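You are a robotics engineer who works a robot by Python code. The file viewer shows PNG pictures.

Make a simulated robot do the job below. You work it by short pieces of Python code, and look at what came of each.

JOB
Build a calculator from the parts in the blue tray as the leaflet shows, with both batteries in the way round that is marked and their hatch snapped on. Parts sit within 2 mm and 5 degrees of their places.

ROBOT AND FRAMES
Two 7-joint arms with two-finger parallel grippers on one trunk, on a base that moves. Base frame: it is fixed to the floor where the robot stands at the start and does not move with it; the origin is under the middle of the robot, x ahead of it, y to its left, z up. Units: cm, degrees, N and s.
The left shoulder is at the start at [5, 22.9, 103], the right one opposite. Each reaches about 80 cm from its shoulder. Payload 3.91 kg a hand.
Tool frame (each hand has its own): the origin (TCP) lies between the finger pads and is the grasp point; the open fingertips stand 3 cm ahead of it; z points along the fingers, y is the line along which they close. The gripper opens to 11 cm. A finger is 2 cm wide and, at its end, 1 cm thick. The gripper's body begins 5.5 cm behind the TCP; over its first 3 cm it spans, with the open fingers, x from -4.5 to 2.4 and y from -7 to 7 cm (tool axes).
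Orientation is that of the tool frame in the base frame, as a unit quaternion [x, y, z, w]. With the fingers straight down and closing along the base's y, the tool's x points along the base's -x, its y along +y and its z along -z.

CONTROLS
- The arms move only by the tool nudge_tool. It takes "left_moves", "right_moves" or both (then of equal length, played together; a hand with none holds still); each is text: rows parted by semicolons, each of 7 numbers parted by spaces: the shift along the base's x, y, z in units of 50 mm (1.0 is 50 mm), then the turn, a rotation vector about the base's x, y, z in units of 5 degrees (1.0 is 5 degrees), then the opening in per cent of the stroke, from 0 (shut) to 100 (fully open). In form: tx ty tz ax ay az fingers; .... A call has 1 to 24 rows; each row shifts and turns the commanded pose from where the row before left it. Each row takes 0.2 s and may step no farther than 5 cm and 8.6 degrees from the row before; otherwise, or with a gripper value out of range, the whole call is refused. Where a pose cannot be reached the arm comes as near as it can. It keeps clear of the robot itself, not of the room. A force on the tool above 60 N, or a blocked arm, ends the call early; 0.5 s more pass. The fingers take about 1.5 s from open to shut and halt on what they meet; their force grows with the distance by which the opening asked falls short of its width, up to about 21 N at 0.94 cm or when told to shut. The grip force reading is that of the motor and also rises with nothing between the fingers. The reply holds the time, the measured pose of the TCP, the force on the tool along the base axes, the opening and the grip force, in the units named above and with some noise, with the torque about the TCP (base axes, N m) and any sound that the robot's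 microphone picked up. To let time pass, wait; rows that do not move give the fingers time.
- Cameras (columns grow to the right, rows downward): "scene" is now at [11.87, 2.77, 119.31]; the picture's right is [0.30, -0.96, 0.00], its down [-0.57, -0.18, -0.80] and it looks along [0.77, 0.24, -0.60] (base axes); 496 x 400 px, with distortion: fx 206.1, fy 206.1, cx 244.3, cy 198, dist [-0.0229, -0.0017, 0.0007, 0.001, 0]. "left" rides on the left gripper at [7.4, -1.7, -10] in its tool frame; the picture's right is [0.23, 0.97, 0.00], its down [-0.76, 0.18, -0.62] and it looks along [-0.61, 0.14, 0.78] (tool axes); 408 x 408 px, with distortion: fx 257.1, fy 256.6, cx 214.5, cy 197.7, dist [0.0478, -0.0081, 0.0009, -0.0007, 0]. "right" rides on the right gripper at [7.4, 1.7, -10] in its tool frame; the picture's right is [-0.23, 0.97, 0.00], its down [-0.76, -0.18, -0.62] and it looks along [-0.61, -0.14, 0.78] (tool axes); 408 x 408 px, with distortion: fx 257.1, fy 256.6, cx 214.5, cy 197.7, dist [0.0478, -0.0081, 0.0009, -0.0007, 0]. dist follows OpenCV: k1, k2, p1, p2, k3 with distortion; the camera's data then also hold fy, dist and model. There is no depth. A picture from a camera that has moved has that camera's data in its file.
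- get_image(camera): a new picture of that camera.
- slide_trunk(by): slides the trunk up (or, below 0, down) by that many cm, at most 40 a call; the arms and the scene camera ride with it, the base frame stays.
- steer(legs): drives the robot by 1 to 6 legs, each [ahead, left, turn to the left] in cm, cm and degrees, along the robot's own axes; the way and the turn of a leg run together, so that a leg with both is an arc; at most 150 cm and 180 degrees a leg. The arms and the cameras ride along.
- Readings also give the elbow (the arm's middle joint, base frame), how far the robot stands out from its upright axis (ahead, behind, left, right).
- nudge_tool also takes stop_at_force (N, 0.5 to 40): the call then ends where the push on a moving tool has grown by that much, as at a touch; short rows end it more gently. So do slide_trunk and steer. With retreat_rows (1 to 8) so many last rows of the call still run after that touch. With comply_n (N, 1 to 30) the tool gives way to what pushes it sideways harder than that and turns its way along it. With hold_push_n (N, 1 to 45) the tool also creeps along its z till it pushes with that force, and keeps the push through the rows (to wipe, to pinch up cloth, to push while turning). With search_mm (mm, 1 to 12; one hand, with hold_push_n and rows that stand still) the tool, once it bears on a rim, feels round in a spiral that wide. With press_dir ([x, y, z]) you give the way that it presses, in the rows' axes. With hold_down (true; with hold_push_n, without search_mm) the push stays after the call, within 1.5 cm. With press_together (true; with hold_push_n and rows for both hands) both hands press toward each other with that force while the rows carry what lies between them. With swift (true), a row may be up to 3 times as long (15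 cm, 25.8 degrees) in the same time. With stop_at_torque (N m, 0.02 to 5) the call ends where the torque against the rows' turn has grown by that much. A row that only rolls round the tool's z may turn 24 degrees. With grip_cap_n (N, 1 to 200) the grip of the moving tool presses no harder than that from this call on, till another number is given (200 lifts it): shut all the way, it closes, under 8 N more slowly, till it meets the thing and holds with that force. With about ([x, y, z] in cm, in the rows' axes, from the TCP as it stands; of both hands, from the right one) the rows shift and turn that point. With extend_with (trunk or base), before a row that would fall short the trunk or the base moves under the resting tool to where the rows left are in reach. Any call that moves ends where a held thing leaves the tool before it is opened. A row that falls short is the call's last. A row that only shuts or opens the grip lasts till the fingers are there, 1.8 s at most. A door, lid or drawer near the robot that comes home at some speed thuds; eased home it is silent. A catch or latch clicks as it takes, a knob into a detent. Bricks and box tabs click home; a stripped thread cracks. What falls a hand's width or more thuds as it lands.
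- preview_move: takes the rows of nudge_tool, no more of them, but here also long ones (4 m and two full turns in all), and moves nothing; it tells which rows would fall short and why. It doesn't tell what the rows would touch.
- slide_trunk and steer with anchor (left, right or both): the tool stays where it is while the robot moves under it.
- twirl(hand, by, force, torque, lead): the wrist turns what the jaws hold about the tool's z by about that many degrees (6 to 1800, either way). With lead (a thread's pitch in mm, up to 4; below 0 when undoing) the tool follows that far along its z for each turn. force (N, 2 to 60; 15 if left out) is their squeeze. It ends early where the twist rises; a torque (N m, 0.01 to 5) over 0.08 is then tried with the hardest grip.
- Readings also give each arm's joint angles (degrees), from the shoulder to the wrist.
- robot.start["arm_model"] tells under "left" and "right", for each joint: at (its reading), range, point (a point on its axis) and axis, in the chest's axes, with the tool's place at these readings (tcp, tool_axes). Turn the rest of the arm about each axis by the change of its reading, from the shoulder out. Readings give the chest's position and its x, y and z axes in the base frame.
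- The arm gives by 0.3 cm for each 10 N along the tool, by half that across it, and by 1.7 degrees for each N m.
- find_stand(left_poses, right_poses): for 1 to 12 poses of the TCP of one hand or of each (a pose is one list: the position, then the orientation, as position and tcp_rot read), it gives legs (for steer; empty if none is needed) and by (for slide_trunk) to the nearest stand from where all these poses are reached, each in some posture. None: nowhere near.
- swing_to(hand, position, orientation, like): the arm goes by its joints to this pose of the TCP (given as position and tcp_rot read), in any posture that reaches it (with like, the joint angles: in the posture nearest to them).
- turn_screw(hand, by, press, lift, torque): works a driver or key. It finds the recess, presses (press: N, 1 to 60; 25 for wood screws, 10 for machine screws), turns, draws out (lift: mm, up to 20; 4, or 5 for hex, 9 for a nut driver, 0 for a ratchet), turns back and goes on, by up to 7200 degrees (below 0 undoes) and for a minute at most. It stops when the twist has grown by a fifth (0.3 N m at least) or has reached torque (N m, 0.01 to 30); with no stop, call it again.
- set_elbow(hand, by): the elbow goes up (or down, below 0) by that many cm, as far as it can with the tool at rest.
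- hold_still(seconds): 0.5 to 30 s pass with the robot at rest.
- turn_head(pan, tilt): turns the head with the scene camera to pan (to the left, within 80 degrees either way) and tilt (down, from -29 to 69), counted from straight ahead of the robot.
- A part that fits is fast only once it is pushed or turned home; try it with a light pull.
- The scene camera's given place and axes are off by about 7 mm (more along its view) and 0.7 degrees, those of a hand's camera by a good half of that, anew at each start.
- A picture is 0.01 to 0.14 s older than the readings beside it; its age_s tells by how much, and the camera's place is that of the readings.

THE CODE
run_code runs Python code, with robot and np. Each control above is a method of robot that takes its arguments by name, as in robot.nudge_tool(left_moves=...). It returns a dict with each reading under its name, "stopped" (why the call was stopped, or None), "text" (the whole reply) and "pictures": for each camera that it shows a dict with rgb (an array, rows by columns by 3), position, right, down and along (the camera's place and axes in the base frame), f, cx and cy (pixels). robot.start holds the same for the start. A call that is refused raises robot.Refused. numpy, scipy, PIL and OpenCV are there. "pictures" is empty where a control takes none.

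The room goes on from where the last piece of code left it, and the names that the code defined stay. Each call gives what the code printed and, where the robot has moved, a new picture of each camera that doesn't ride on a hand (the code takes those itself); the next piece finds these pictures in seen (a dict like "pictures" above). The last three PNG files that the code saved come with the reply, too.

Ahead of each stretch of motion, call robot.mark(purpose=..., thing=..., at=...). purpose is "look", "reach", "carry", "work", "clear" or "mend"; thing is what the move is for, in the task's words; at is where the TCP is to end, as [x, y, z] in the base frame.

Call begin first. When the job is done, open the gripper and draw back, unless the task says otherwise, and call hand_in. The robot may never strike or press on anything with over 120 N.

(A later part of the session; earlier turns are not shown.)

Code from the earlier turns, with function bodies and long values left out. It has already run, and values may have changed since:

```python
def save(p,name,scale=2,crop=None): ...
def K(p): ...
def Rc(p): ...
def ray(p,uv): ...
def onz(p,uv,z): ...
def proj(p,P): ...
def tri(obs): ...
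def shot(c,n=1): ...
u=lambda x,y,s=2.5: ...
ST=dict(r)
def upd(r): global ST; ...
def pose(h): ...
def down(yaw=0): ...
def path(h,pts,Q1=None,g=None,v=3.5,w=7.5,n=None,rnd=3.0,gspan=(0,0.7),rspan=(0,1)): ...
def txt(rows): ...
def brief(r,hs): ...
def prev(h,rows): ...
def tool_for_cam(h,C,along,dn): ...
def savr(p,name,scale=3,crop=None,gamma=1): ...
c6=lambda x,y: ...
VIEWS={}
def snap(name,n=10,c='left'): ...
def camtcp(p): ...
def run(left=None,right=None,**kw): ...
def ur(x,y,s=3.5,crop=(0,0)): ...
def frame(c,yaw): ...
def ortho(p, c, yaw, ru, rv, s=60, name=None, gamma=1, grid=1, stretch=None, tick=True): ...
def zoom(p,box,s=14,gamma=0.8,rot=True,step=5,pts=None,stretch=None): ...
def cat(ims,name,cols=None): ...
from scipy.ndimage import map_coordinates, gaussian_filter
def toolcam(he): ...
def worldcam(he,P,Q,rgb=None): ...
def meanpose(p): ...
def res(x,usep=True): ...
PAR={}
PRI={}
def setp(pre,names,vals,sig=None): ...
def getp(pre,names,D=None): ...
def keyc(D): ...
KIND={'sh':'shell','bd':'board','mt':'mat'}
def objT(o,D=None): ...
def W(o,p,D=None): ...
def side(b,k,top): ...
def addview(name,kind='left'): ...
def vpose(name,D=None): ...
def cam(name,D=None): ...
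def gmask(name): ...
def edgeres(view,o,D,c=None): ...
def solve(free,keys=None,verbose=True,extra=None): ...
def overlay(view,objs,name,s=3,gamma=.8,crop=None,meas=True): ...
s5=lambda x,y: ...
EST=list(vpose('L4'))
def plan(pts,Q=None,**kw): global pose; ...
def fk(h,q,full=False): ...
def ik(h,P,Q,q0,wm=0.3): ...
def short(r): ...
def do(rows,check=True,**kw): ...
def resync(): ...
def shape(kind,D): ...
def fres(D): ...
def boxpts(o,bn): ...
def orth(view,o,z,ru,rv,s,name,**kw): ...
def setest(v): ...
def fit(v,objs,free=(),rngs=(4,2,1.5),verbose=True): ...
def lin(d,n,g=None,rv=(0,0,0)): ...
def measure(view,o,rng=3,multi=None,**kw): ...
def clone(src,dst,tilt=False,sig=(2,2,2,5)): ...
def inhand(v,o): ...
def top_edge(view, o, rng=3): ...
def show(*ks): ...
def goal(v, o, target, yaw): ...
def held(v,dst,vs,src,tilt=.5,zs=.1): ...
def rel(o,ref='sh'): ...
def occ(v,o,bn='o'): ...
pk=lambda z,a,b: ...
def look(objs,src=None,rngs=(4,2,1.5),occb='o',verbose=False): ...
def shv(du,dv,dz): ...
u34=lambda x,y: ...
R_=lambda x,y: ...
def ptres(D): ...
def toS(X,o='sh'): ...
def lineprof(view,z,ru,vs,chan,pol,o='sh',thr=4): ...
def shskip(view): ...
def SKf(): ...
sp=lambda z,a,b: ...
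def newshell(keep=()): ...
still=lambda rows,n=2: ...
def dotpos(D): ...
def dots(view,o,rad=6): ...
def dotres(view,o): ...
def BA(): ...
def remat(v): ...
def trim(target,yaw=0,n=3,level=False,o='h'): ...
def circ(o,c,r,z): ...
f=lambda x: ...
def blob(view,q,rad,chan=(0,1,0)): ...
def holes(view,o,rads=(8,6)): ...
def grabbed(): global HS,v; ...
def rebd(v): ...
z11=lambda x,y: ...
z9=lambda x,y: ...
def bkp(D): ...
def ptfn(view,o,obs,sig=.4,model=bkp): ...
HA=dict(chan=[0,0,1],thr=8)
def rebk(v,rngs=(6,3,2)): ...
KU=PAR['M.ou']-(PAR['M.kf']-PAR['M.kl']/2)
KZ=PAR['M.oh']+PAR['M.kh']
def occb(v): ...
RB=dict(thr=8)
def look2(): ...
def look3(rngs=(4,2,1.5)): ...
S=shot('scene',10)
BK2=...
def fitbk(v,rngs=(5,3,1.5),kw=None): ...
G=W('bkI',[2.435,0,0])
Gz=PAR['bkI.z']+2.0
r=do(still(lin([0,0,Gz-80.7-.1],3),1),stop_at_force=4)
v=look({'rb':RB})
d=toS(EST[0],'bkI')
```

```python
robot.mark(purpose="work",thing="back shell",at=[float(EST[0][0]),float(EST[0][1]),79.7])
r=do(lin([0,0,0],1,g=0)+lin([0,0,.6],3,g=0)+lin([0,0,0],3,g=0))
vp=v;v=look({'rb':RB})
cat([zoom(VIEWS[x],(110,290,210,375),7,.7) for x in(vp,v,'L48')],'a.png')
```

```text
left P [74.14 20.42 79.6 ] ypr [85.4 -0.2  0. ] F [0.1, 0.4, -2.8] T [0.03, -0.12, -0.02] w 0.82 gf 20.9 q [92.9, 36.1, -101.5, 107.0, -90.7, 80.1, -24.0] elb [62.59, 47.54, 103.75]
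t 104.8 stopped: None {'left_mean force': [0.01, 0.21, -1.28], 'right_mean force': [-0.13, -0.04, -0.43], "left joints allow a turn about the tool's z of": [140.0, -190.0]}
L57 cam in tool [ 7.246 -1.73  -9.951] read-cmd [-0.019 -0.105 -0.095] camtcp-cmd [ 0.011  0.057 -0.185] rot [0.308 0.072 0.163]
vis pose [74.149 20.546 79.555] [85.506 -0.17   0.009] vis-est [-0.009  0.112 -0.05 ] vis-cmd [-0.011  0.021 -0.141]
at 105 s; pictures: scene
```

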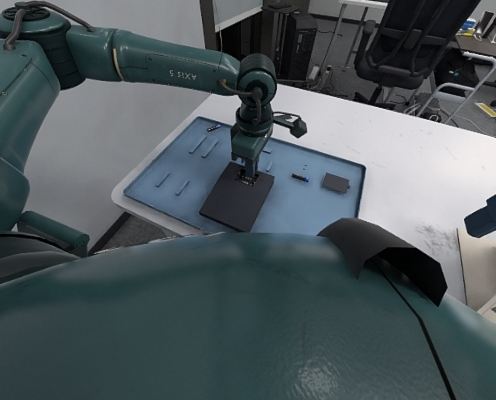

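```python
cat([zoom(VIEWS[x],(110,290,210,375),6,.7) for x in(vp,v,'L48')],'pull.png',3)
```

```text
at 105 s; pictures: pull.png
```

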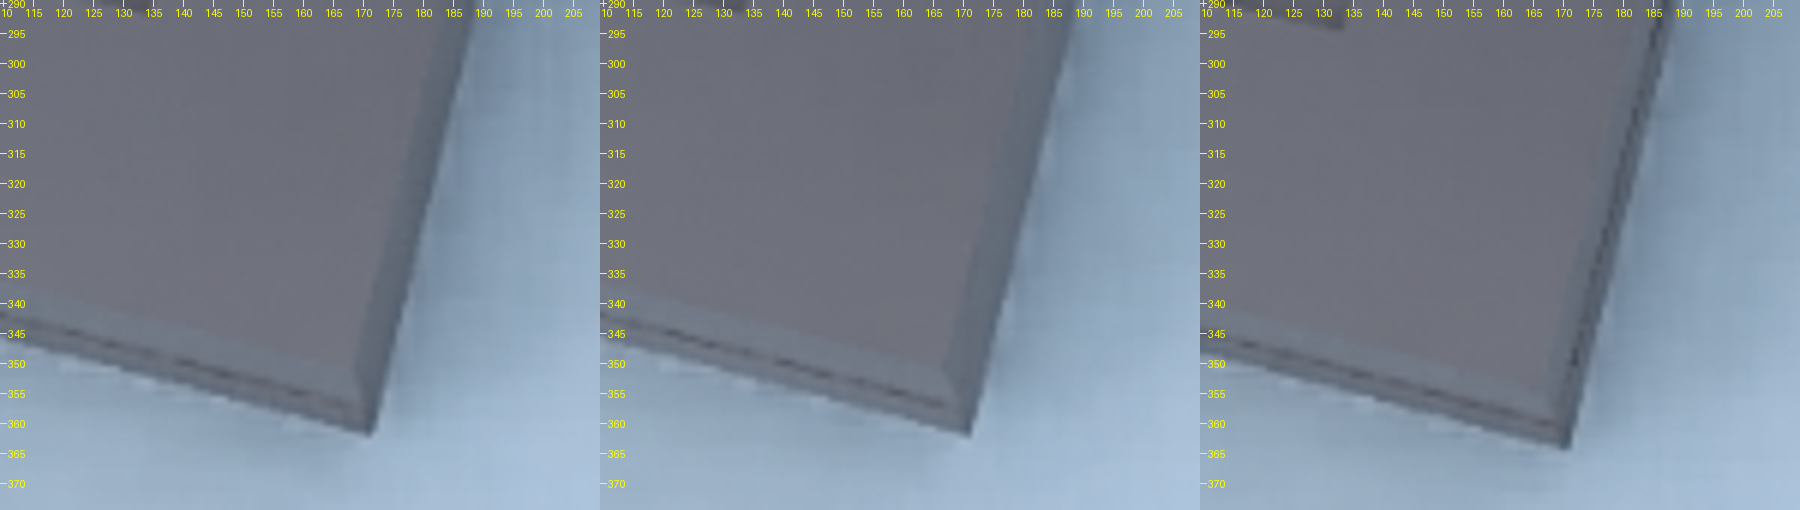

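```python
r=do(lin(shv(0,-.05,-.52),3)+lin([0,0,0],1))
robot.mark(purpose="clear",thing="back shell",at=[float(EST[0][0]),float(EST[0][1]),81.3])
r=do(lin([0,0,0],2,g=19))
nub=tri([(cam('L46'),u34(919,358)),(cam('L6'),ur(129,536,8,(100,250))),(cam('L45'),u34(953,265))]);print(nub)
print(onz(cam('L6'),[ur(368,183,8,(100,250)),ur(135,530,8,(100,250))],74.98),onz(cam('L46'),[u34(928,212),u34(919,355)],74.98))
G=np.array([78.05,8.9,80.0])
robot.mark(purpose="reach",thing="battery",at=[78.05,8.9,77.85])
r=do(still(plan([EST[0]+[0,0,2.6],[G[0],G[1],81.6],G],down(85.2),g=22,v=2.2,rnd=1.0,gspan=(.4,.6)),1))
v=look(None)
savr(VIEWS[v],'v1.png',3.4,(0,140,408,408),.7)
cat([zoom(VIEWS['L55'],(228,215,328,330),9,.6)],'v2.png')
```

```text
left P [74.25 20.5  79.2 ] ypr [85.4 -0.2  0.6] F [0.5, -0.1, -0.6] T [0.02, 0.09, 0.01] w 0.82 gf 21.4 q [92.4, 35.7, -101.7, 106.5, -90.8, 79.9, -24.2] elb [62.67, 47.44, 103.64]
t 105.7 stopped: None {"left joints allow a turn about the tool's z of": [140.0, -190.0]}
left P [74.25 20.52 79.2 ] ypr [85.4  0.3  0.3] F [-0.5, -0.2, 0.4] T [0.0, 0.0, -0.01] w 2.12 gf 0.1 q [92.3, 36.1, -101.6, 106.8, -90.9, 79.5, -24.3] elb [62.67, 47.64, 103.6]
t 106.5 stopped: None {'left_mean force': [-0.06, -0.09, 0.21], 'right_mean force': [-0.16, 0.33, -0.23], "left joints allow a turn about the tool's z of": [140.0, -190.0]}
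(array([78.139,  6.671, 75.063]), [0.3844747368499911, 0.3475467078968903, 0.1700122846112437])
[[78.489 11.06  74.98 ]
 [78.153  6.736 74.98 ]] [[78.503 10.978 74.98 ]
 [78.14   6.813 74.98 ]]
left P [78.08  9.   80.02] ypr [85.2  0.2  0.3] F [0.7, 0.8, -0.3] T [-0.07, 0.0, -0.01] w 2.45 gf 0.0 q [91.4, 13.9, -99.1, 85.8, -87.7, 81.2, -23.2] elb [66.81, 36.35, 103.35]
t 108.7 stopped: None {"left joints allow a turn about the tool's z of": [140.0, -190.0]}
L58 cam in tool [  7.436  -1.869 -10.028] read-cmd [ 0.019  0.121 -0.121] camtcp-cmd [ 0.158  0.083 -0.132] rot [0.192 0.372 0.461]
at 109 s; pictures: scene, v1.png, v2.png
```

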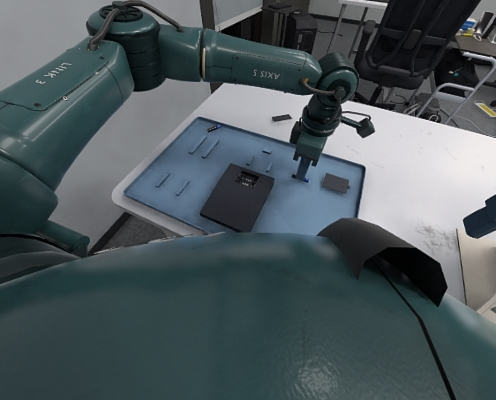

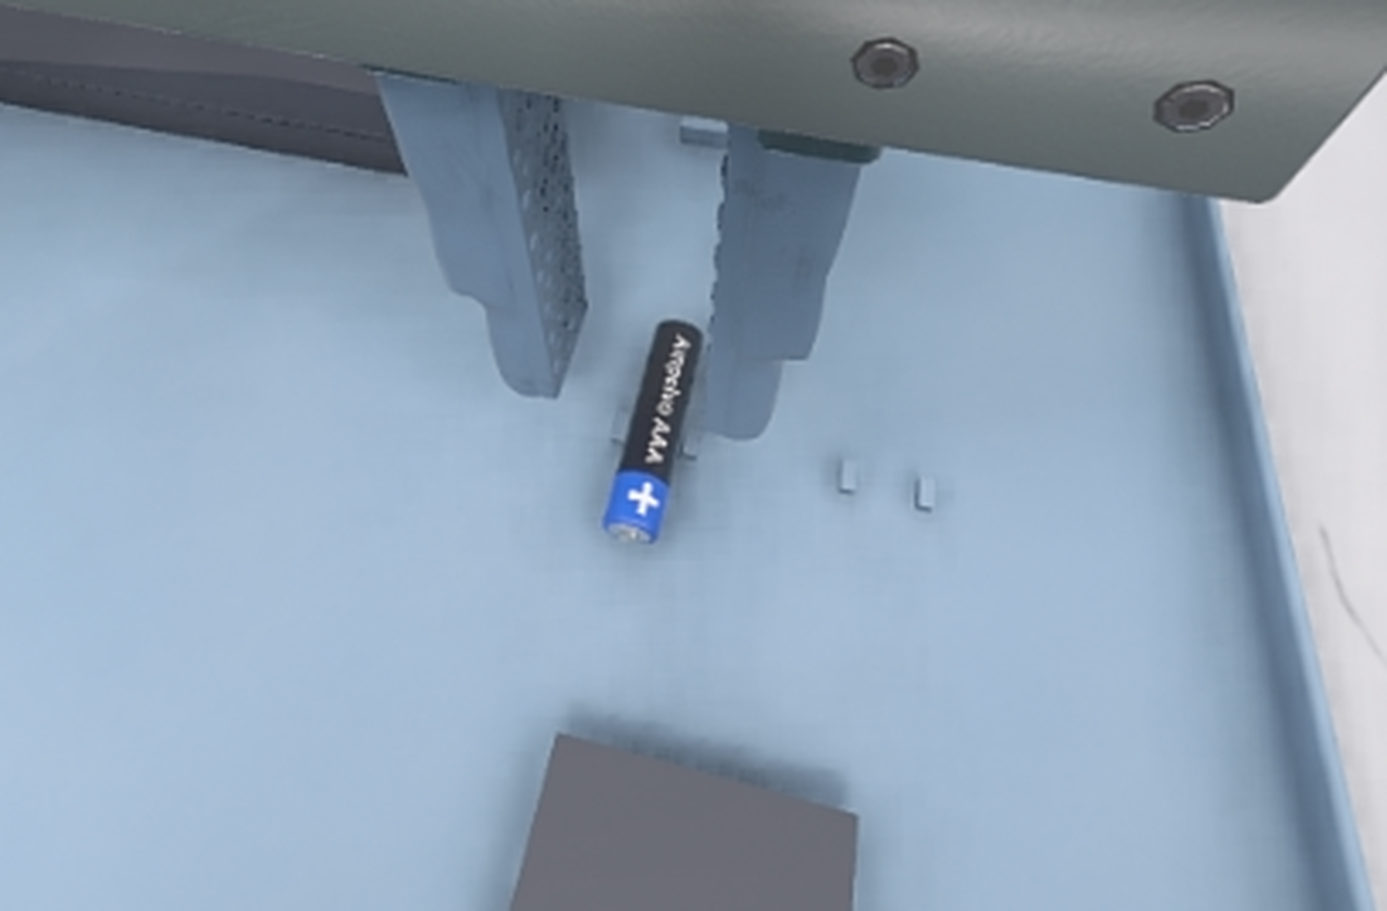

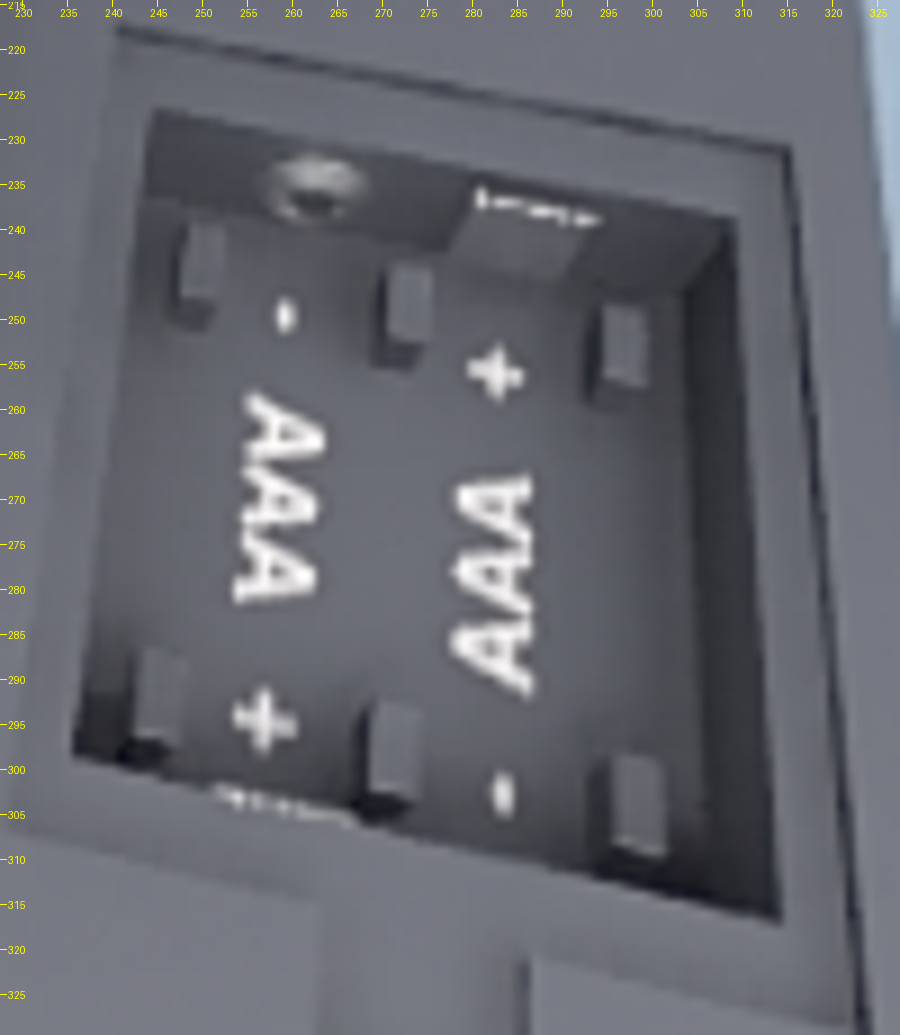

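```python
from scipy.spatial import ConvexHull
setp('M','cr cl',[.52,2.17],[.03,.1])
ANG=np.linspace(0,2*np.pi,49)[:-1]
def cylpts(o,D):
    r_,l_=D['M.cr'],D['M.cl']
    return W(o,np.concatenate([np.c_[rr*np.cos(ANG),0*ANG+s*ll,rr*np.sin(ANG)] for s in(-1,1) for rr,ll in((r_,l_-.03),(r_-.04,l_))]),D)
def hull(c,o,D): q=proj(c,cylpts(o,D));H=ConvexHull(q);return q,H
CY={}
def cylmeas(view,o,rng=3,chan=(1,0,0),thr=10,pol=1):
    c=cam(view);q,H=hull(c,o,PAR);P_=q[H.vertices];P_=np.r_[P_,P_[:1]];s_=np.r_[0,np.cumsum(np.linalg.norm(np.diff(P_,axis=0),axis=1))];t=np.arange(0,s_[-1],1.0)
    I=lambda t:np.c_[np.interp(t%s_[-1],s_,P_[:,0]),np.interp(t%s_[-1],s_,P_[:,1])];X=I(t);tg=I(t+1)-I(t-1);tg/=np.linalg.norm(tg,axis=1)[:,None];n=np.c_[tg[:,1],-tg[:,0]];n*=np.sign(((X-X.mean(0))*n).sum(1))[:,None]
    m=gmask(view);ok=(X.min(1)>4)&(X.max(1)<402);X=X[ok];n=n[ok];ok=m[X[:,1].round().astype(int),X[:,0].round().astype(int)]==0;X=X[ok];n=n[ok]
    g=c['rgb']@np.array(chan,float);ss=np.arange(-rng,rng+.01,.1);Gf=lambda d:map_coordinates(g,[X[:,1,None]+n[:,1,None]*(ss+d),X[:,0,None]+n[:,0,None]*(ss+d)],order=3,mode='nearest')
    gr=(Gf(.6)-Gf(-.6))*pol;i=gr.argmax(1);ok=(i>0)&(i<len(ss)-1)&(gr.max(1)>thr);CY[(view,o)]=(X+n*ss[i][:,None])[ok]
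def cylres(view,o):
    def f(D):
        q,H=hull(cam(view,D),o,D);X=CY[(view,o)];e=(X@H.equations[:,:2].T+H.equations[:,2]).max(1);return e/np.sqrt(np.sqrt(1+(e/.4)**2))/.7
    return f
def cylshow(view,o,s=14,gamma=.8,pad=14):
    q,H=hull(cam(view),o,PAR);a=(407-q.max(0)-pad).astype(int);b=(407-q.min(0)+pad).astype(int)
    return zoom(VIEWS[view],(a[0],a[1],b[0],b[1]),s,gamma,pts=q[H.vertices])
fit(v,{'ha':HA})
setp('b1','x y z yaw',[78.32,8.88,74.98,-4.8],[1,1,.1,5])
vs_=['L58','L6','L46','L9'][:3]
for g in(4,2):
    for vv in vs_: cylmeas(vv,'b1',g)
    solve(['b1','M.cr','M.cl',v,'L46'],[(v,'ha'),('L46','ha')],extra=[cylres(vv,'b1') for vv in vs_],verbose=g<3)
cat([cylshow(v,'b1',10),zoom(VIEWS[v],(240,268,285,298),12,1),zoom(VIEWS['L45'],(325,195,370,225),12,1)],'v1.png')
```

```text
L58 x=-0.066(0.017) y=0.020(0.014) z=0.043(0.036) a=-0.010(0.117) b=0.010(0.118) c=0.004(0.107)
{('L58', 'ha'): 0.1}
vis pose [78.083  9.002 80.058] [85.344  0.135  0.315] vis-est [-0.066  0.02   0.043] vis-cmd [ 0.023  0.122 -0.083]
b1 x=78.313(0.009) y=8.888(0.017) z=74.963(0.027) yaw=-4.802(0.164)
M.cr cr=0.502(0.004)
M.cl cl=2.178(0.011)
L58 x=-0.068(0.013) y=0.023(0.013) z=0.021(0.029) a=-0.039(0.114) b=0.006(0.118) c=0.016(0.077)
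L46 x=0.113(0.016) y=0.037(0.016) z=0.021(0.028) a=0.013(0.110) b=-0.027(0.113) c=0.036(0.090)
{('L58', 'ha'): 0.12, ('L46', 'ha'): 0.1}
at 109 s; pictures: v1.png
```

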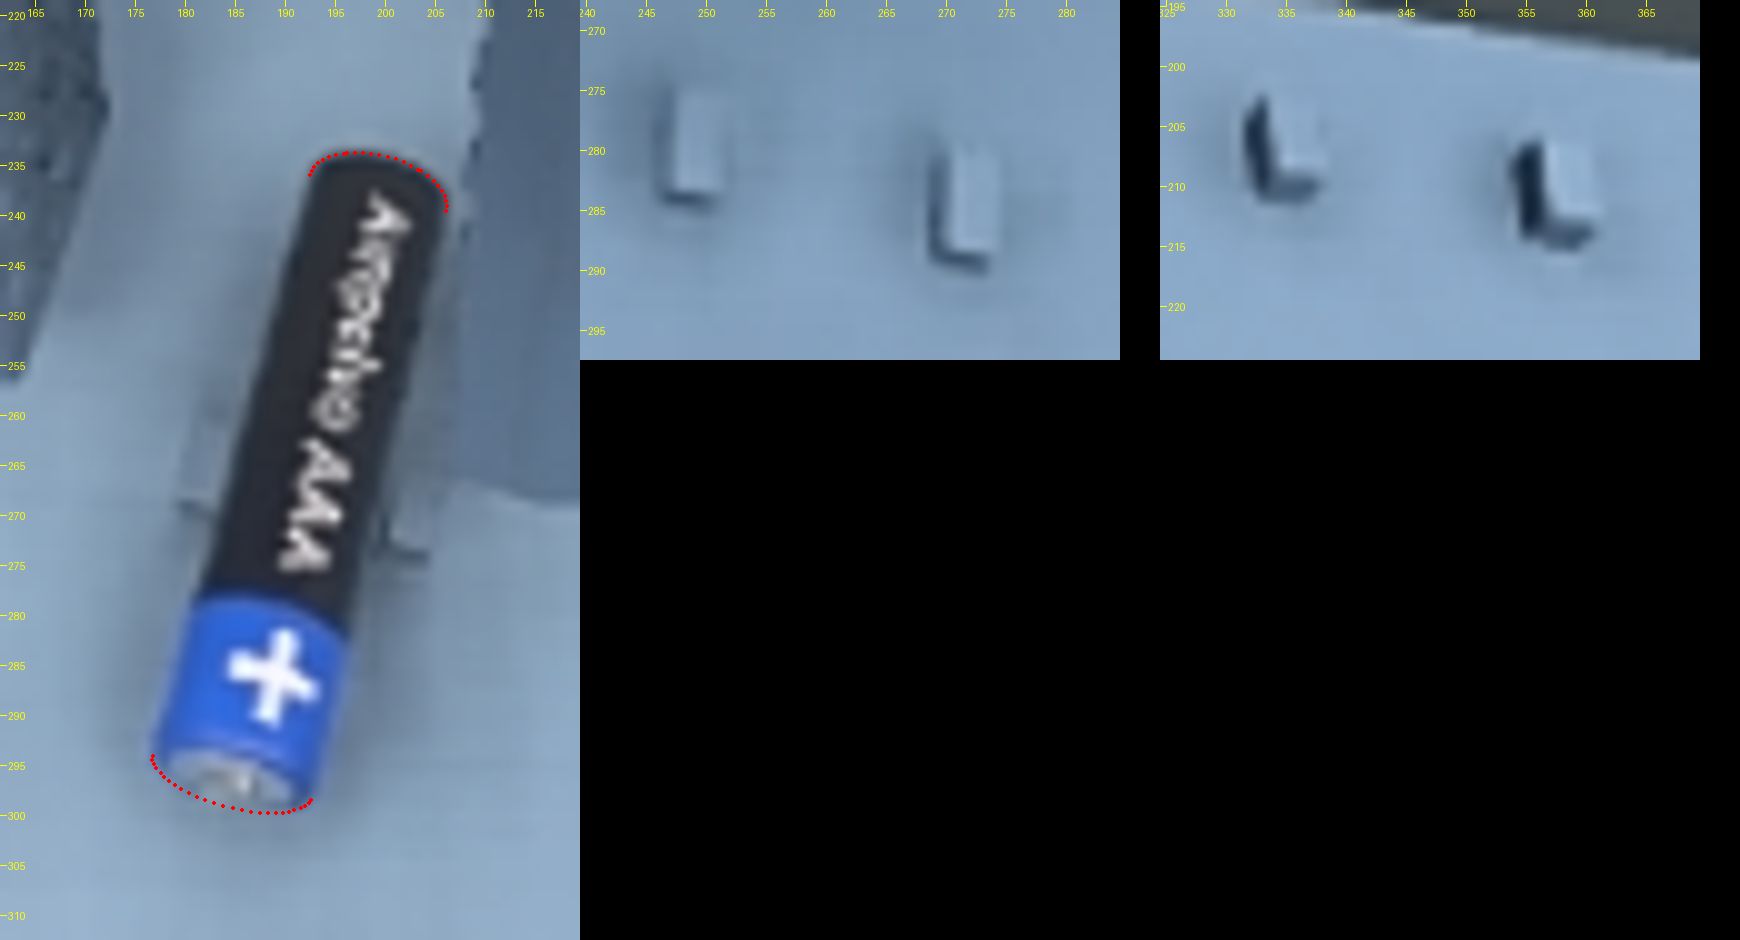

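```python
setest(v)
G=W('b1',[0,-.04,0]);G[2]=77.87
r=do(still(plan([G+[0,0,.9],G],down(90+PAR['b1.yaw']-.1),g=20,v=.7),2),stop_at_force=4)
v=look({'ha':HA})
for g in(3,2): cylmeas(v,'b1',g);solve([v],[(v,'ha')],extra=[cylres(v,'b1')],verbose=False)
setest(v);t,R=inhand(v,'b1');print(EST[0],t,(down(90)*R).as_euler('ZYX',degrees=True))
```

```text
left P [78.29  8.75 77.92] ypr [85.1  0.2 -0.2] F [-0.6, 0.1, -0.3] T [-0.01, -0.01, 0.0] w 2.09 gf 0.1 q [89.5, 13.0, -100.5, 84.7, -89.7, 79.3, -23.5] elb [66.85, 35.56, 102.49]
t 110.3 stopped: None {'left_mean force': [0.11, 0.31, 0.13], 'right_mean force': [0.34, -0.01, -0.02], "left joints allow a turn about the tool's z of": [140.0, -200.0]}
L59 cam in tool [ 7.488 -1.608 -9.875] read-cmd [ 0.001  0.026 -0.055] camtcp-cmd [-0.077 -0.022 -0.208] rot [0.113 0.169 0.251]
vis pose [78.241  8.792 77.916] [85.032  0.076 -0.202] vis-est [-0.069 -0.057  0.046] vis-cmd [-0.048  0.068 -0.059]
[78.252  8.798 77.9  ] [-0.1   -0.043  2.937] [0.244 0.207 0.092]
at 110 s; pictures: scene
```

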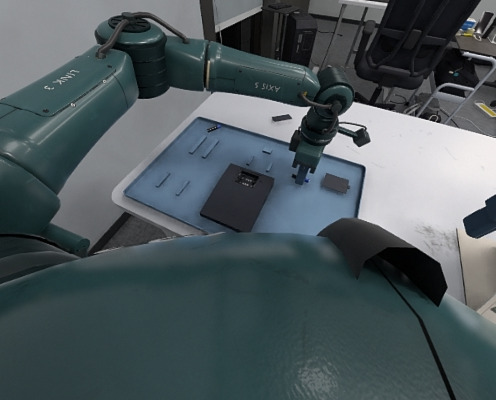

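```python
r=do(lin([.03,.03,-.07],1)+lin([0,0,0],1,g=0),grip_cap_n=9)
v=look({'ha':HA})
setp('bH','x y z yaw',getp('b1','x y z yaw'),[1,1,.02,1])
for g in(3,2): cylmeas(v,'bH',g);solve(['bH'],[],extra=[cylres(v,'bH')],verbose=g<3)
t,R=inhand(v,'bH');print(EST[0],t,(down(90)*R).as_euler('ZYX',degrees=True));HS=(v,'bH')
cat([cylshow(v,'bH',10,pad=22)],'v1.png')
```

```text
left P [78.23  8.68 77.71] ypr [85.1  0.2 -0.2] F [0.2, 0.0, -0.1] T [0.0, 0.02, 0.01] w 0.96 gf 10.2 q [89.4, 13.0, -100.5, 84.7, -89.8, 79.2, -23.5] elb [67.08, 35.9, 102.29]
t 111.6 stopped: None {"left joints allow a turn about the tool's z of": [140.0, -200.0]}
L60 cam in tool [  7.47   -1.718 -10.135] read-cmd [-0.089 -0.074 -0.195] camtcp-cmd [-0.072 -0.098 -0.076] rot [0.2   0.207 0.31 ]
vis pose [78.232  8.777 77.833] [85.057  0.026 -0.178] vis-est [-0.049 -0.052  0.003] vis-cmd [-0.087  0.023 -0.072]
bH x=78.243(0.029) y=8.893(0.014) z=74.962(0.020) yaw=-4.780(0.901)
{}
[78.232  8.777 77.833] [-0.118  0.008  2.871] [0.164 0.178 0.026]
at 112 s; pictures: scene, v1.png
```

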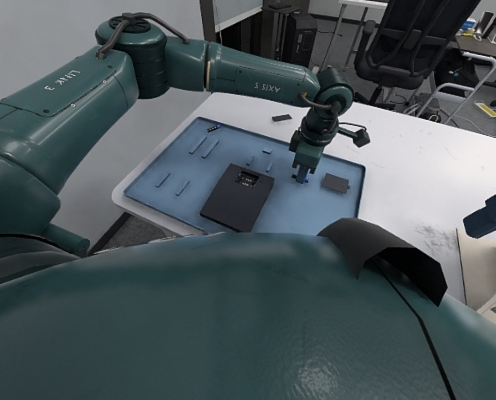

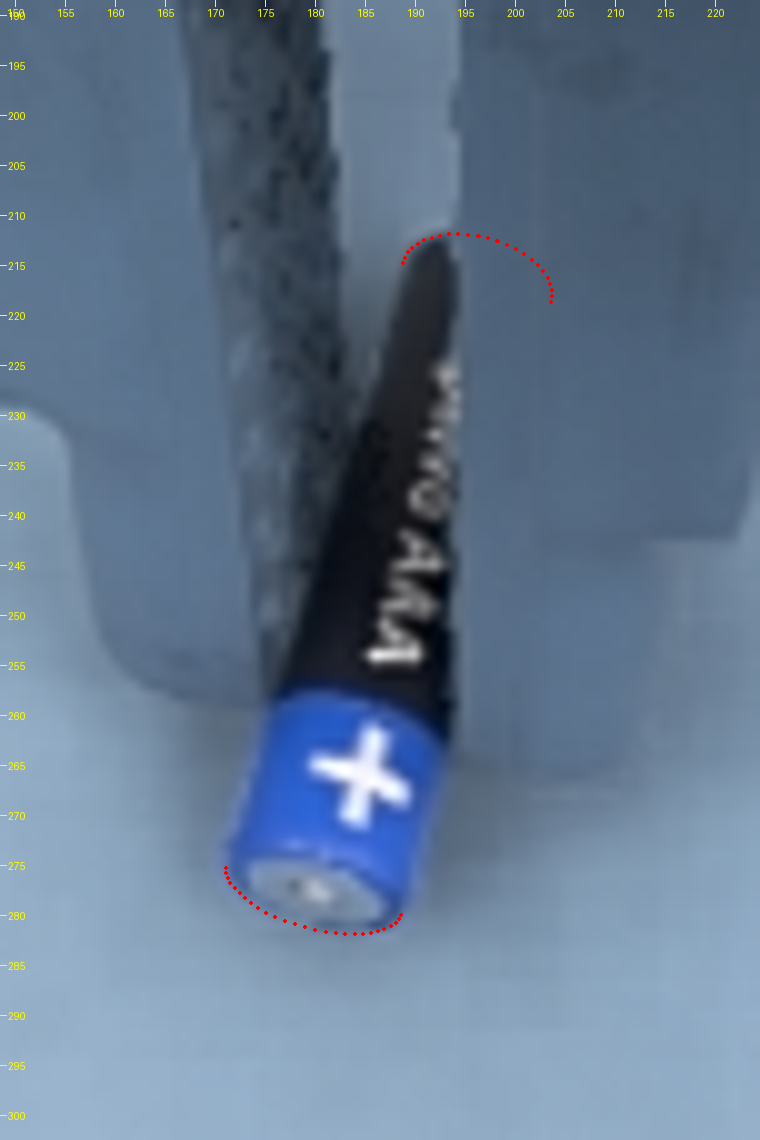

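```python
KIND['bH']='solar'
G,Q=goal(*HS,W('bkI',[-.68,0,.95]),PAR['bkI.yaw']-.15);print(G)
robot.mark(purpose="carry",thing="battery",at=[float(G[0]),float(G[1]),80.1])
r=do(still(plan([EST[0]+[0,0,4.6],[G[0],G[1],82.4],G],Q,v=2.0,rnd=1.2,rspan=(.15,.9)),2))
BK3=dict(multi=[dict(only=['top','low'],skip=[('top',2),('top',3),('top',0),('low',0),('low',1),('low',3)],chan=[0,0,1],thr=8),dict(only=['bay'],thr=4)])
def look4(rngs=(4,2,1.5),kw=None,cyl=True):
    v=look({'rb':RB});held(v,'h',*HS)
    if cyl: q,H=hull(cam(v),'h',PAR);VIEWS[v]['occ']=[q[H.vertices]]
    else: occ(v,'h')
    PRI['bkI.pitch']=(0,.05);PRI['bkI.roll']=(0,.05);PRI['bkI.z']=(BZ,.03)
    for g in rngs: measure(v,'bkI',g,**(kw or BK3));solve(['bkI',v],[(v,'bkI'),(v,'rb')],verbose=False)
    show('bkI');setest(v);held(v,'h',*HS);d,e=rel('h','bkI');print('in bay',d,e,'tip z',toS(EST[0],'bkI')[2]-3);return v,d,e
BZ=77.2
v,d,e=look4()
cat([overlay(v,['bkI','rb'],None,2.4,crop=(0,140,408,408)),cylshow(v,'h',7,pad=12)],'v1.png')
```

```text
[71.049 20.688 81.047]
left P [70.8  20.49 81.01] ypr [85.1  0.2 -0.2] F [0.1, -0.3, 0.6] T [0.01, -0.01, -0.01] w 0.95 gf 10.9 q [94.9, 38.5, -101.2, 115.0, -90.2, 80.9, -19.2] elb [61.43, 48.67, 104.76]
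t 114.5 stopped: None {'left_mean force': [-0.04, -0.31, -0.28], 'right_mean force': [0.27, -0.08, 0.16], "left joints allow a turn about the tool's z of": [150.0, -190.0]}
L61 cam in tool [  7.408  -1.732 -10.105] read-cmd [-0.336 -0.175 -0.108] camtcp-cmd [-0.276 -0.14  -0.022] rot [0.176 0.193 0.059]
vis pose [70.888 20.522 81.053] [84.986  0.026 -0.186] vis-est [-0.161 -0.166  0.007] vis-cmd [-0.248 -0.143 -0.065]
bkI {'x': 71.726, 'y': 20.775, 'z': 77.209, 'yaw': -4.692, 'pitch': 0.01, 'roll': -0.003}
in bay [-0.812 -0.201  0.952] [-0.156 -0.084  0.029] tip z 0.8223888322462414
at 115 s; pictures: scene, v1.png
```

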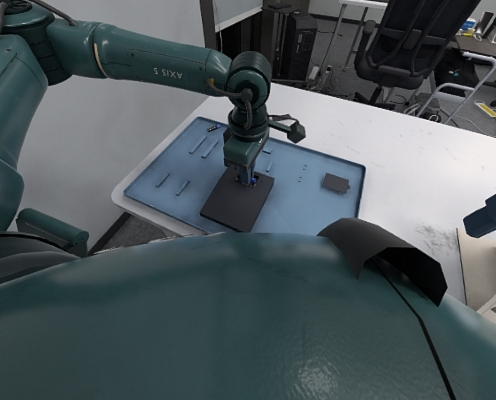

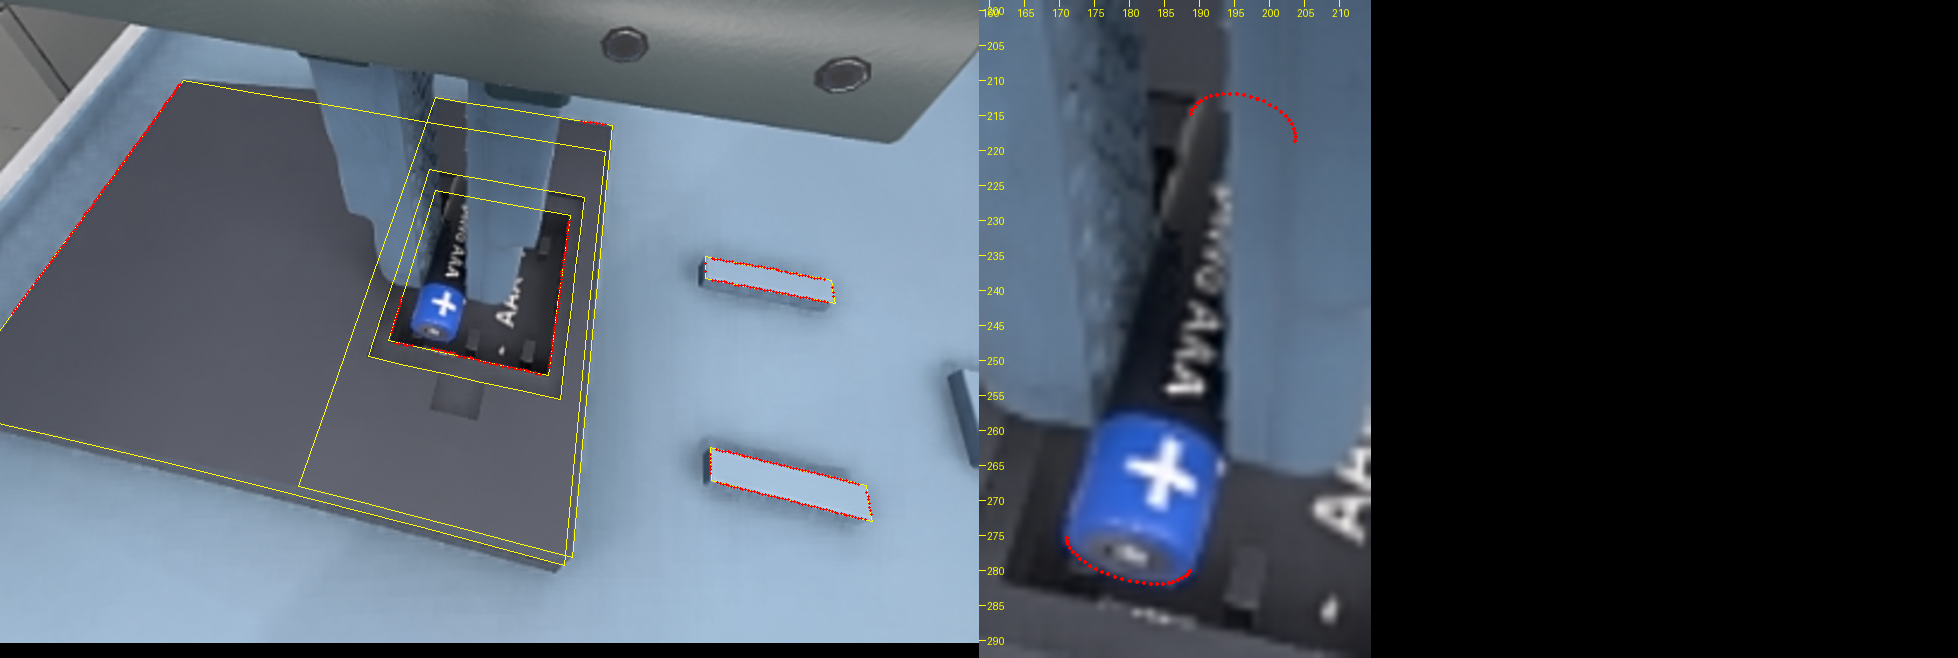

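```python
r=do(still(lin(shv(.11,.17,-.25),1)+lin([0,0,-.4],2),2),stop_at_force=3)
v,d,e=look4()
```

```text
left P [71.09 20.69 80.52] ypr [85.1  0.2 -0.2] F [0.5, -0.3, 0.0] T [0.0, -0.01, 0.02] w 0.95 gf 10.4 q [94.3, 38.7, -101.6, 114.3, -90.8, 80.5, -19.9] elb [61.5, 48.71, 104.48]
t 115.7 stopped: None {'left_mean force': [-0.04, 0.61, -0.51], 'right_mean force': [0.17, 0.44, 0.25], "left joints allow a turn about the tool's z of": [150.0, -190.0]}
L62 cam in tool [  7.395  -1.771 -10.075] read-cmd [-0.169 -0.135  0.052] camtcp-cmd [-0.074 -0.074  0.121] rot [0.28  0.156 0.145]
vis pose [71.194 20.757 80.549] [85.011 -0.014 -0.213] vis-est [0.185 0.073 0.167] vis-cmd [-0.065 -0.068  0.081]
bkI {'x': 71.72, 'y': 20.775, 'z': 77.215, 'yaw': -4.699, 'pitch': 0.006, 'roll': 0.001}
in bay [-0.516  0.063  0.44 ] [-0.124 -0.099  0.049] tip z 0.3108473495944155
at 116 s; pictures: scene
```

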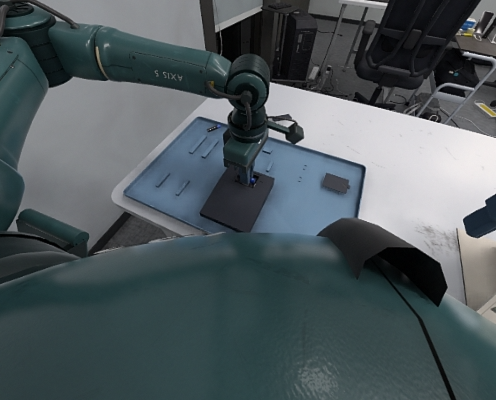

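```python
r=do(still(lin(shv(-.15,-.04,-.12),1)+lin([0,0,-.3],3),1),stop_at_force=2.5)
v,d,e=look4()
cat([cylshow(v,'h',9,pad=24)],'v1.png')
```

```text
left P [70.91 20.7  80.03] ypr [85.1  0.2 -0.2] F [-0.4, 0.2, 0.3] T [-0.02, 0.0, 0.01] w 0.95 gf 9.9 q [93.9, 38.8, -101.9, 114.8, -91.5, 80.1, -19.5] elb [61.84, 48.85, 104.16]
t 116.9 stopped: None {"left joints allow a turn about the tool's z of": [150.0, -190.0]}
L63 cam in tool [ 7.267 -1.619 -9.986] read-cmd [-0.197 -0.098 -0.018] camtcp-cmd [-0.225  0.086 -0.054] rot [0.171 0.106 0.092]
vis pose [70.938 20.779 80.073] [84.992  0.033 -0.265] vis-est [-0.104  0.046 -0.033] vis-cmd [-0.168 -0.018  0.025]
bkI {'x': 71.73, 'y': 20.774, 'z': 77.207, 'yaw': -4.692, 'pitch': 0.002, 'roll': 0.0}
in bay [-0.782  0.06  -0.015] [-0.151 -0.112  0.   ] tip z -0.14418509598505969
at 117 s; pictures: scene, v1.png
```

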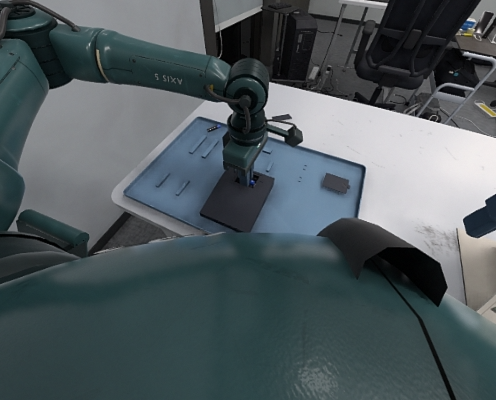

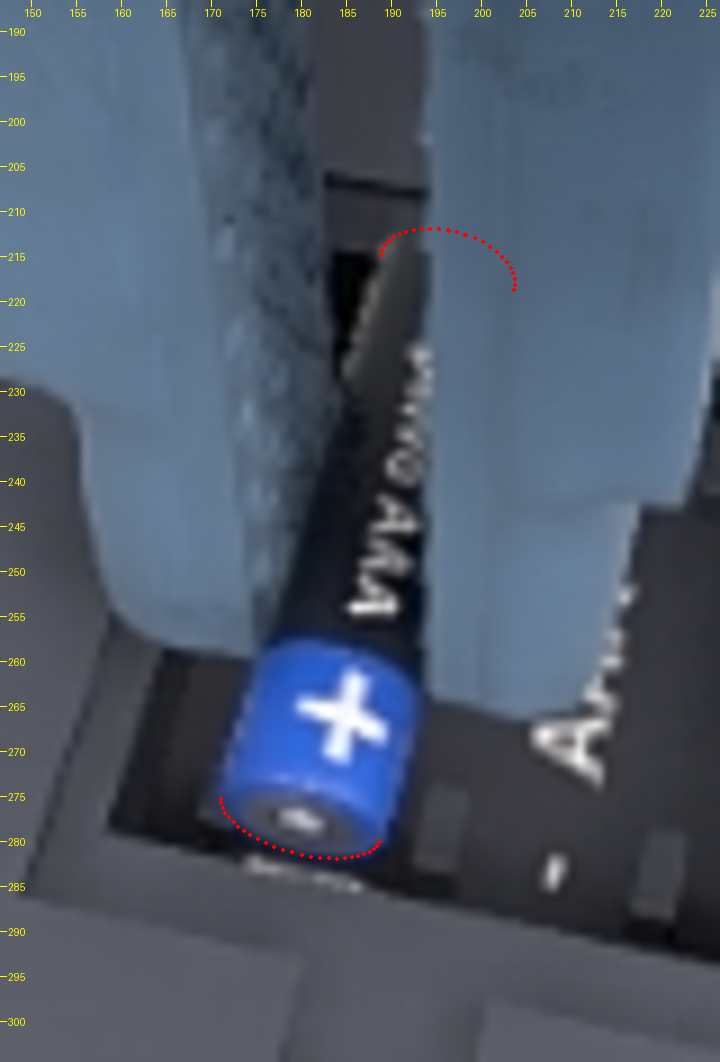

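```python
robot.mark(purpose="clear",thing="battery",at=[float(EST[0][0]),float(EST[0][1]),80.9])
r=do(lin(shv(.05,-.05,.06),1)+lin([0,0,0],1)+lin([0,0,0],2,g=12.5))
v,d,e=look4()
def seat(name,u_,z=-.77): setp(name,'x y z yaw pitch roll',list(W('bkI',[u_,0,z]))+[PAR['bkI.yaw'],0,0],[1,1,1,3,.01,3])
seat('b1I',-.733)
cat([cylshow(v,'b1I',10,pad=24)],'v1.png')
```

```text
left P [71.07 20.52 80.08] ypr [85.1  0.2 -0.2] F [0.0, 0.0, -0.3] T [-0.02, 0.02, 0.0] w 1.37 gf 0.0 q [93.9, 38.5, -101.8, 114.6, -91.3, 80.2, -19.4] elb [61.75, 48.57, 104.35]
t 117.8 stopped: None {'left_mean force': [0.07, -0.36, 0.18], 'right_mean force': [-0.18, 0.06, 0.26], "left joints allow a turn about the tool's z of": [150.0, -190.0]}
L64 cam in tool [  7.378  -1.619 -10.105] read-cmd [-0.082 -0.224 -0.028] camtcp-cmd [-0.152 -0.152  0.057] rot [0.175 0.174 0.236]
vis pose [70.994 20.616 80.153] [85.022 -0.014 -0.197] vis-est [ 0.009 -0.111  0.03 ] vis-cmd [-0.158 -0.128  0.045]
bkI {'x': 71.727, 'y': 20.742, 'z': 77.208, 'yaw': -4.769, 'pitch': 0.0, 'roll': 0.0}
in bay [-0.715 -0.064  0.063] [-0.045 -0.037  0.047] tip z -0.06567228770304334
at 118 s; pictures: scene, v1.png
```

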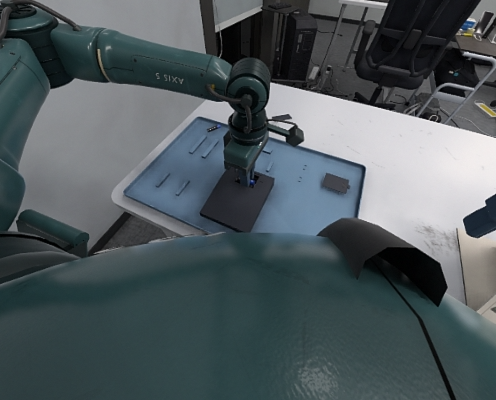

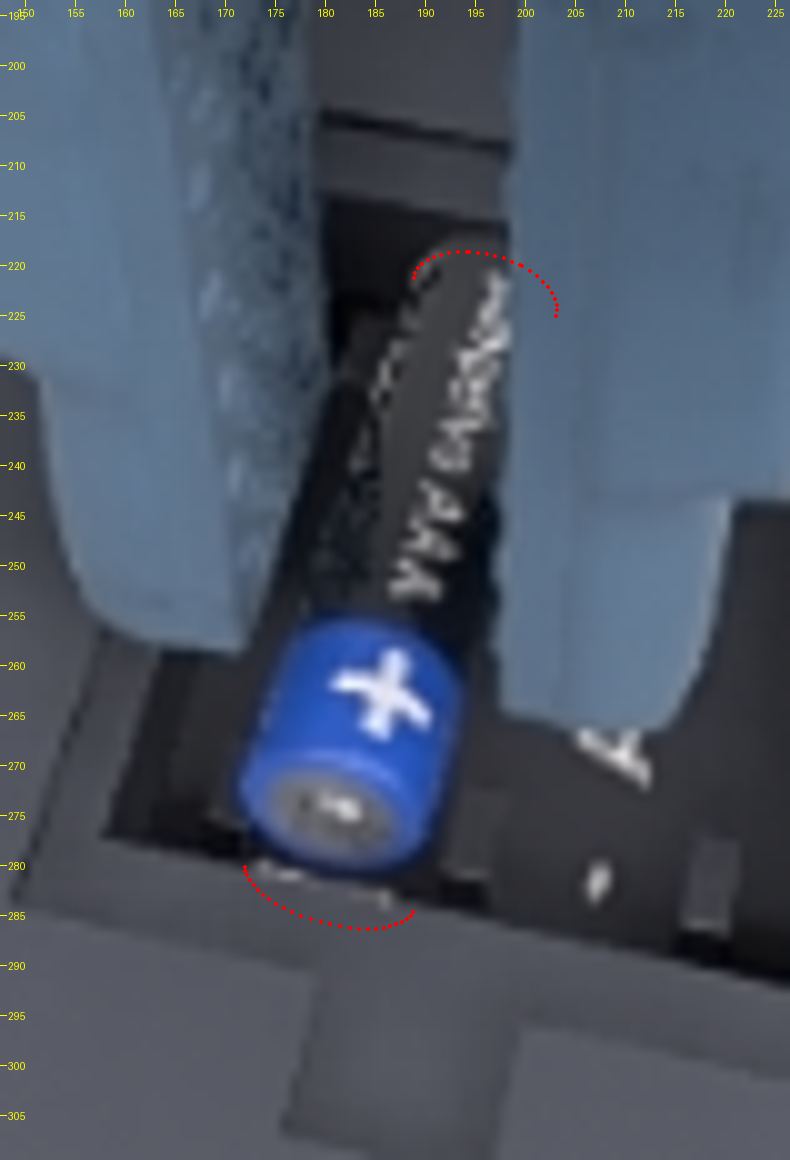

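```python
c=cam(v)
for z in(-.4,-.2,0,.2): print(z,toS(onz(c,[R_(181.2,274.0)],PAR['bkI.z']+z),'bkI'))
# plate top and spring from the earlier empty-bay views
for vv,oo,q in(('L55','bkI',(287,238)),('L43','bk',(179.6,237.8)),('L55','bkI',(258.5,303.8)),('L43','bk',(141.3,291.2)),('L45','bkH0',None),('L6','bk',(38.2,288.2))):
    if q is None: continue
    print(vv,[toS(onz(cam(vv),[R_(*q)],PAR[oo+'.z']+z),oo)[0].round(2).tolist() for z in(-.25,-.35,-.45)])
for vv,oo,q in(('L55','bkI',(262.3,235.6)),('L43','bk',(162.3,236.7)),('L6','bk',(28,282))):
    print('spring',vv,[toS(onz(cam(vv),[R_(*q)],PAR[oo+'.z']+z),oo)[0].round(2).tolist() for z in(-.7,-.8)])
ims=[]
for vc,zc,ro in((0,-.38,-10.5),(-.1,-.3,-12.5),(.08,-.45,-8.5)):
    setp('t','x y z yaw pitch roll',list(W('bkI',[-.733,vc,zc]))+[PAR['bkI.yaw'],0,ro])
    ring=lambda l:W('t',np.c_[.51*np.cos(ANG[::2]),0*ANG[::2]+l,.51*np.sin(ANG[::2])])
    ims.append(zoom(VIEWS[v],(160,208,205,292),11,.6,pts=proj(c,np.r_[ring(-2.18),ring(2.18)[:13],W('t',[[0,-2.26,0]])])))
cat(ims,'v1.png')
```

```text
-0.4 [[-0.762 -1.794 -0.4  ]]
-0.2 [[-0.734 -1.878 -0.2  ]]
0 [[-0.706 -1.962  0.   ]]
0.2 [[-0.677 -2.047  0.2  ]]
L55 [[0.69, 2.16, -0.25], [0.72, 2.23, -0.35], [0.75, 2.3, -0.45]]
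L43 [[0.73, 2.19, -0.25], [0.71, 2.25, -0.35], [0.69, 2.31, -0.45]]
L55 [[-0.75, -2.31, -0.25], [-0.73, -2.28, -0.35], [-0.71, -2.24, -0.45]]
L43 [[-0.69, -2.32, -0.25], [-0.72, -2.29, -0.35], [-0.75, -2.26, -0.45]]
L6 [[0.84, 2.28, -0.25], [0.77, 2.29, -0.35], [0.7, 2.3, -0.45]]
spring L55 [[-0.73, 2.29, -0.7], [-0.71, 2.36, -0.8]]
spring L43 [[-0.7, 2.26, -0.7], [-0.73, 2.32, -0.8]]
spring L6 [[-0.71, 2.31, -0.7], [-0.79, 2.32, -0.8]]
at 118 s; pictures: v1.png
```

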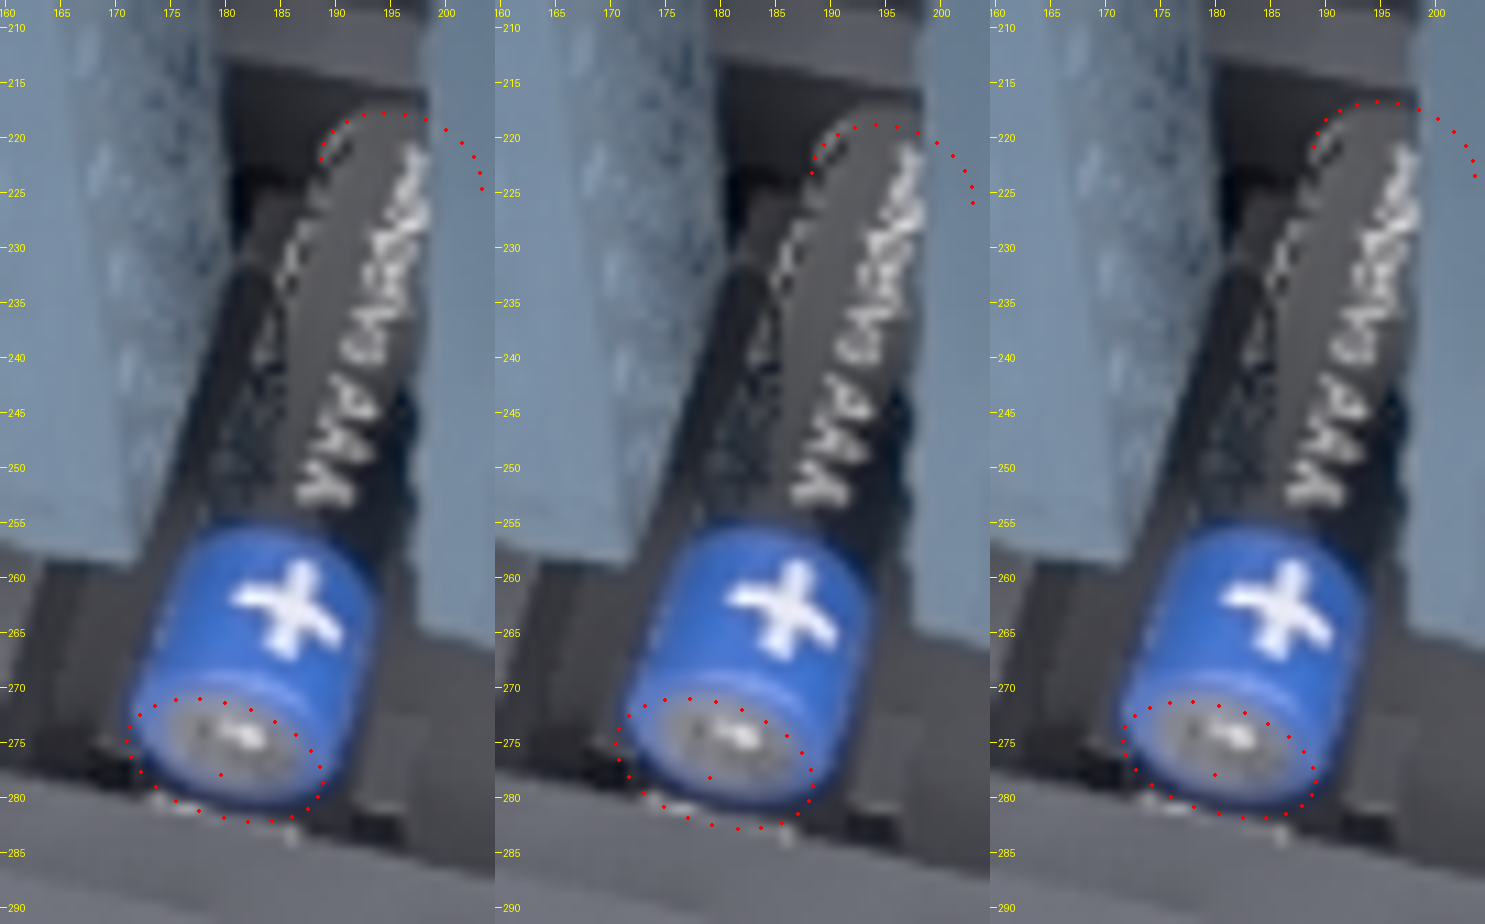

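```python
setest(v)
G=W('bkI',[-.72,-1.05,4.1])
robot.mark(purpose="work",thing="battery",at=[float(G[0]),float(G[1]),80.0])
r=do(plan([EST[0]+[0,0,1.15],G],n=3,rnd=.4)+lin([0,0,0],1,g=0))
r=do(lin(shv(0,.05,-1.75),14),stop_at_force=10)
def look5(rngs=(4,2,1.5)):
    v=look({'rb':RB});VIEWS[v]['occ']=[proj(cam(v),W('bkI',[[a,b,z] for a in(-1.35,1.35) for b in(-2.4,2.4) for z in(-.3,.6)]))]
    for g in rngs: measure(v,'bkI',g,**BK3);solve(['bkI',v],[(v,'bkI'),(v,'rb')],verbose=False)
    show('bkI');setest(v);print('tip in bay',toS(EST[0],'bkI')-[0,0,3]);VIEWS[v]['occ']=[];return v
v=look5();seat('b1I',-.733)
cat([cylshow(v,'b1I',10,pad=24)],'v1.png')
```

```text
left P [70.89 19.78 81.34] ypr [85.1  0.2 -0.2] F [0.3, 0.0, 0.6] T [0.01, 0.04, 0.0] w 0.0 gf 12.7 q [94.9, 37.2, -100.6, 114.4, -89.8, 81.4, -18.4] elb [62.11, 48.16, 104.69]
t 119.5 stopped: None {"left joints allow a turn about the tool's z of": [150.0, -190.0]}
left P [71.08 19.88 79.98] ypr [84.9 -0.1 -0.4] F [1.7, 0.8, 7.1] T [0.02, -0.06, -0.02] w 0.0 gf 13.1 q [93.2, 37.1, -101.6, 114.1, -92.0, 80.1, -18.4] elb [62.35, 48.06, 103.97]
t 122.6 stopped: None {"left joints allow a turn about the tool's z of": [150.0, -190.0], 'heard': 'snap'}
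L65 cam in tool [ 7.37  -1.673 -9.871] read-cmd [-0.003 -0.05   0.456] camtcp-cmd [-0.046 -0.018  0.279] rot [ 0.176 -0.01   0.206]
vis pose [71.017 19.883 79.854] [84.981 -0.085 -0.365] vis-est [0.09  0.078 0.296] vis-cmd [-0.066 -0.048  0.331]
bkI {'x': 71.733, 'y': 20.748, 'z': 77.205, 'yaw': -4.735, 'pitch': 0.002, 'roll': -0.0}
tip in bay [-0.642 -0.92  -0.359]
at 123 s; pictures: scene, v1.png
```

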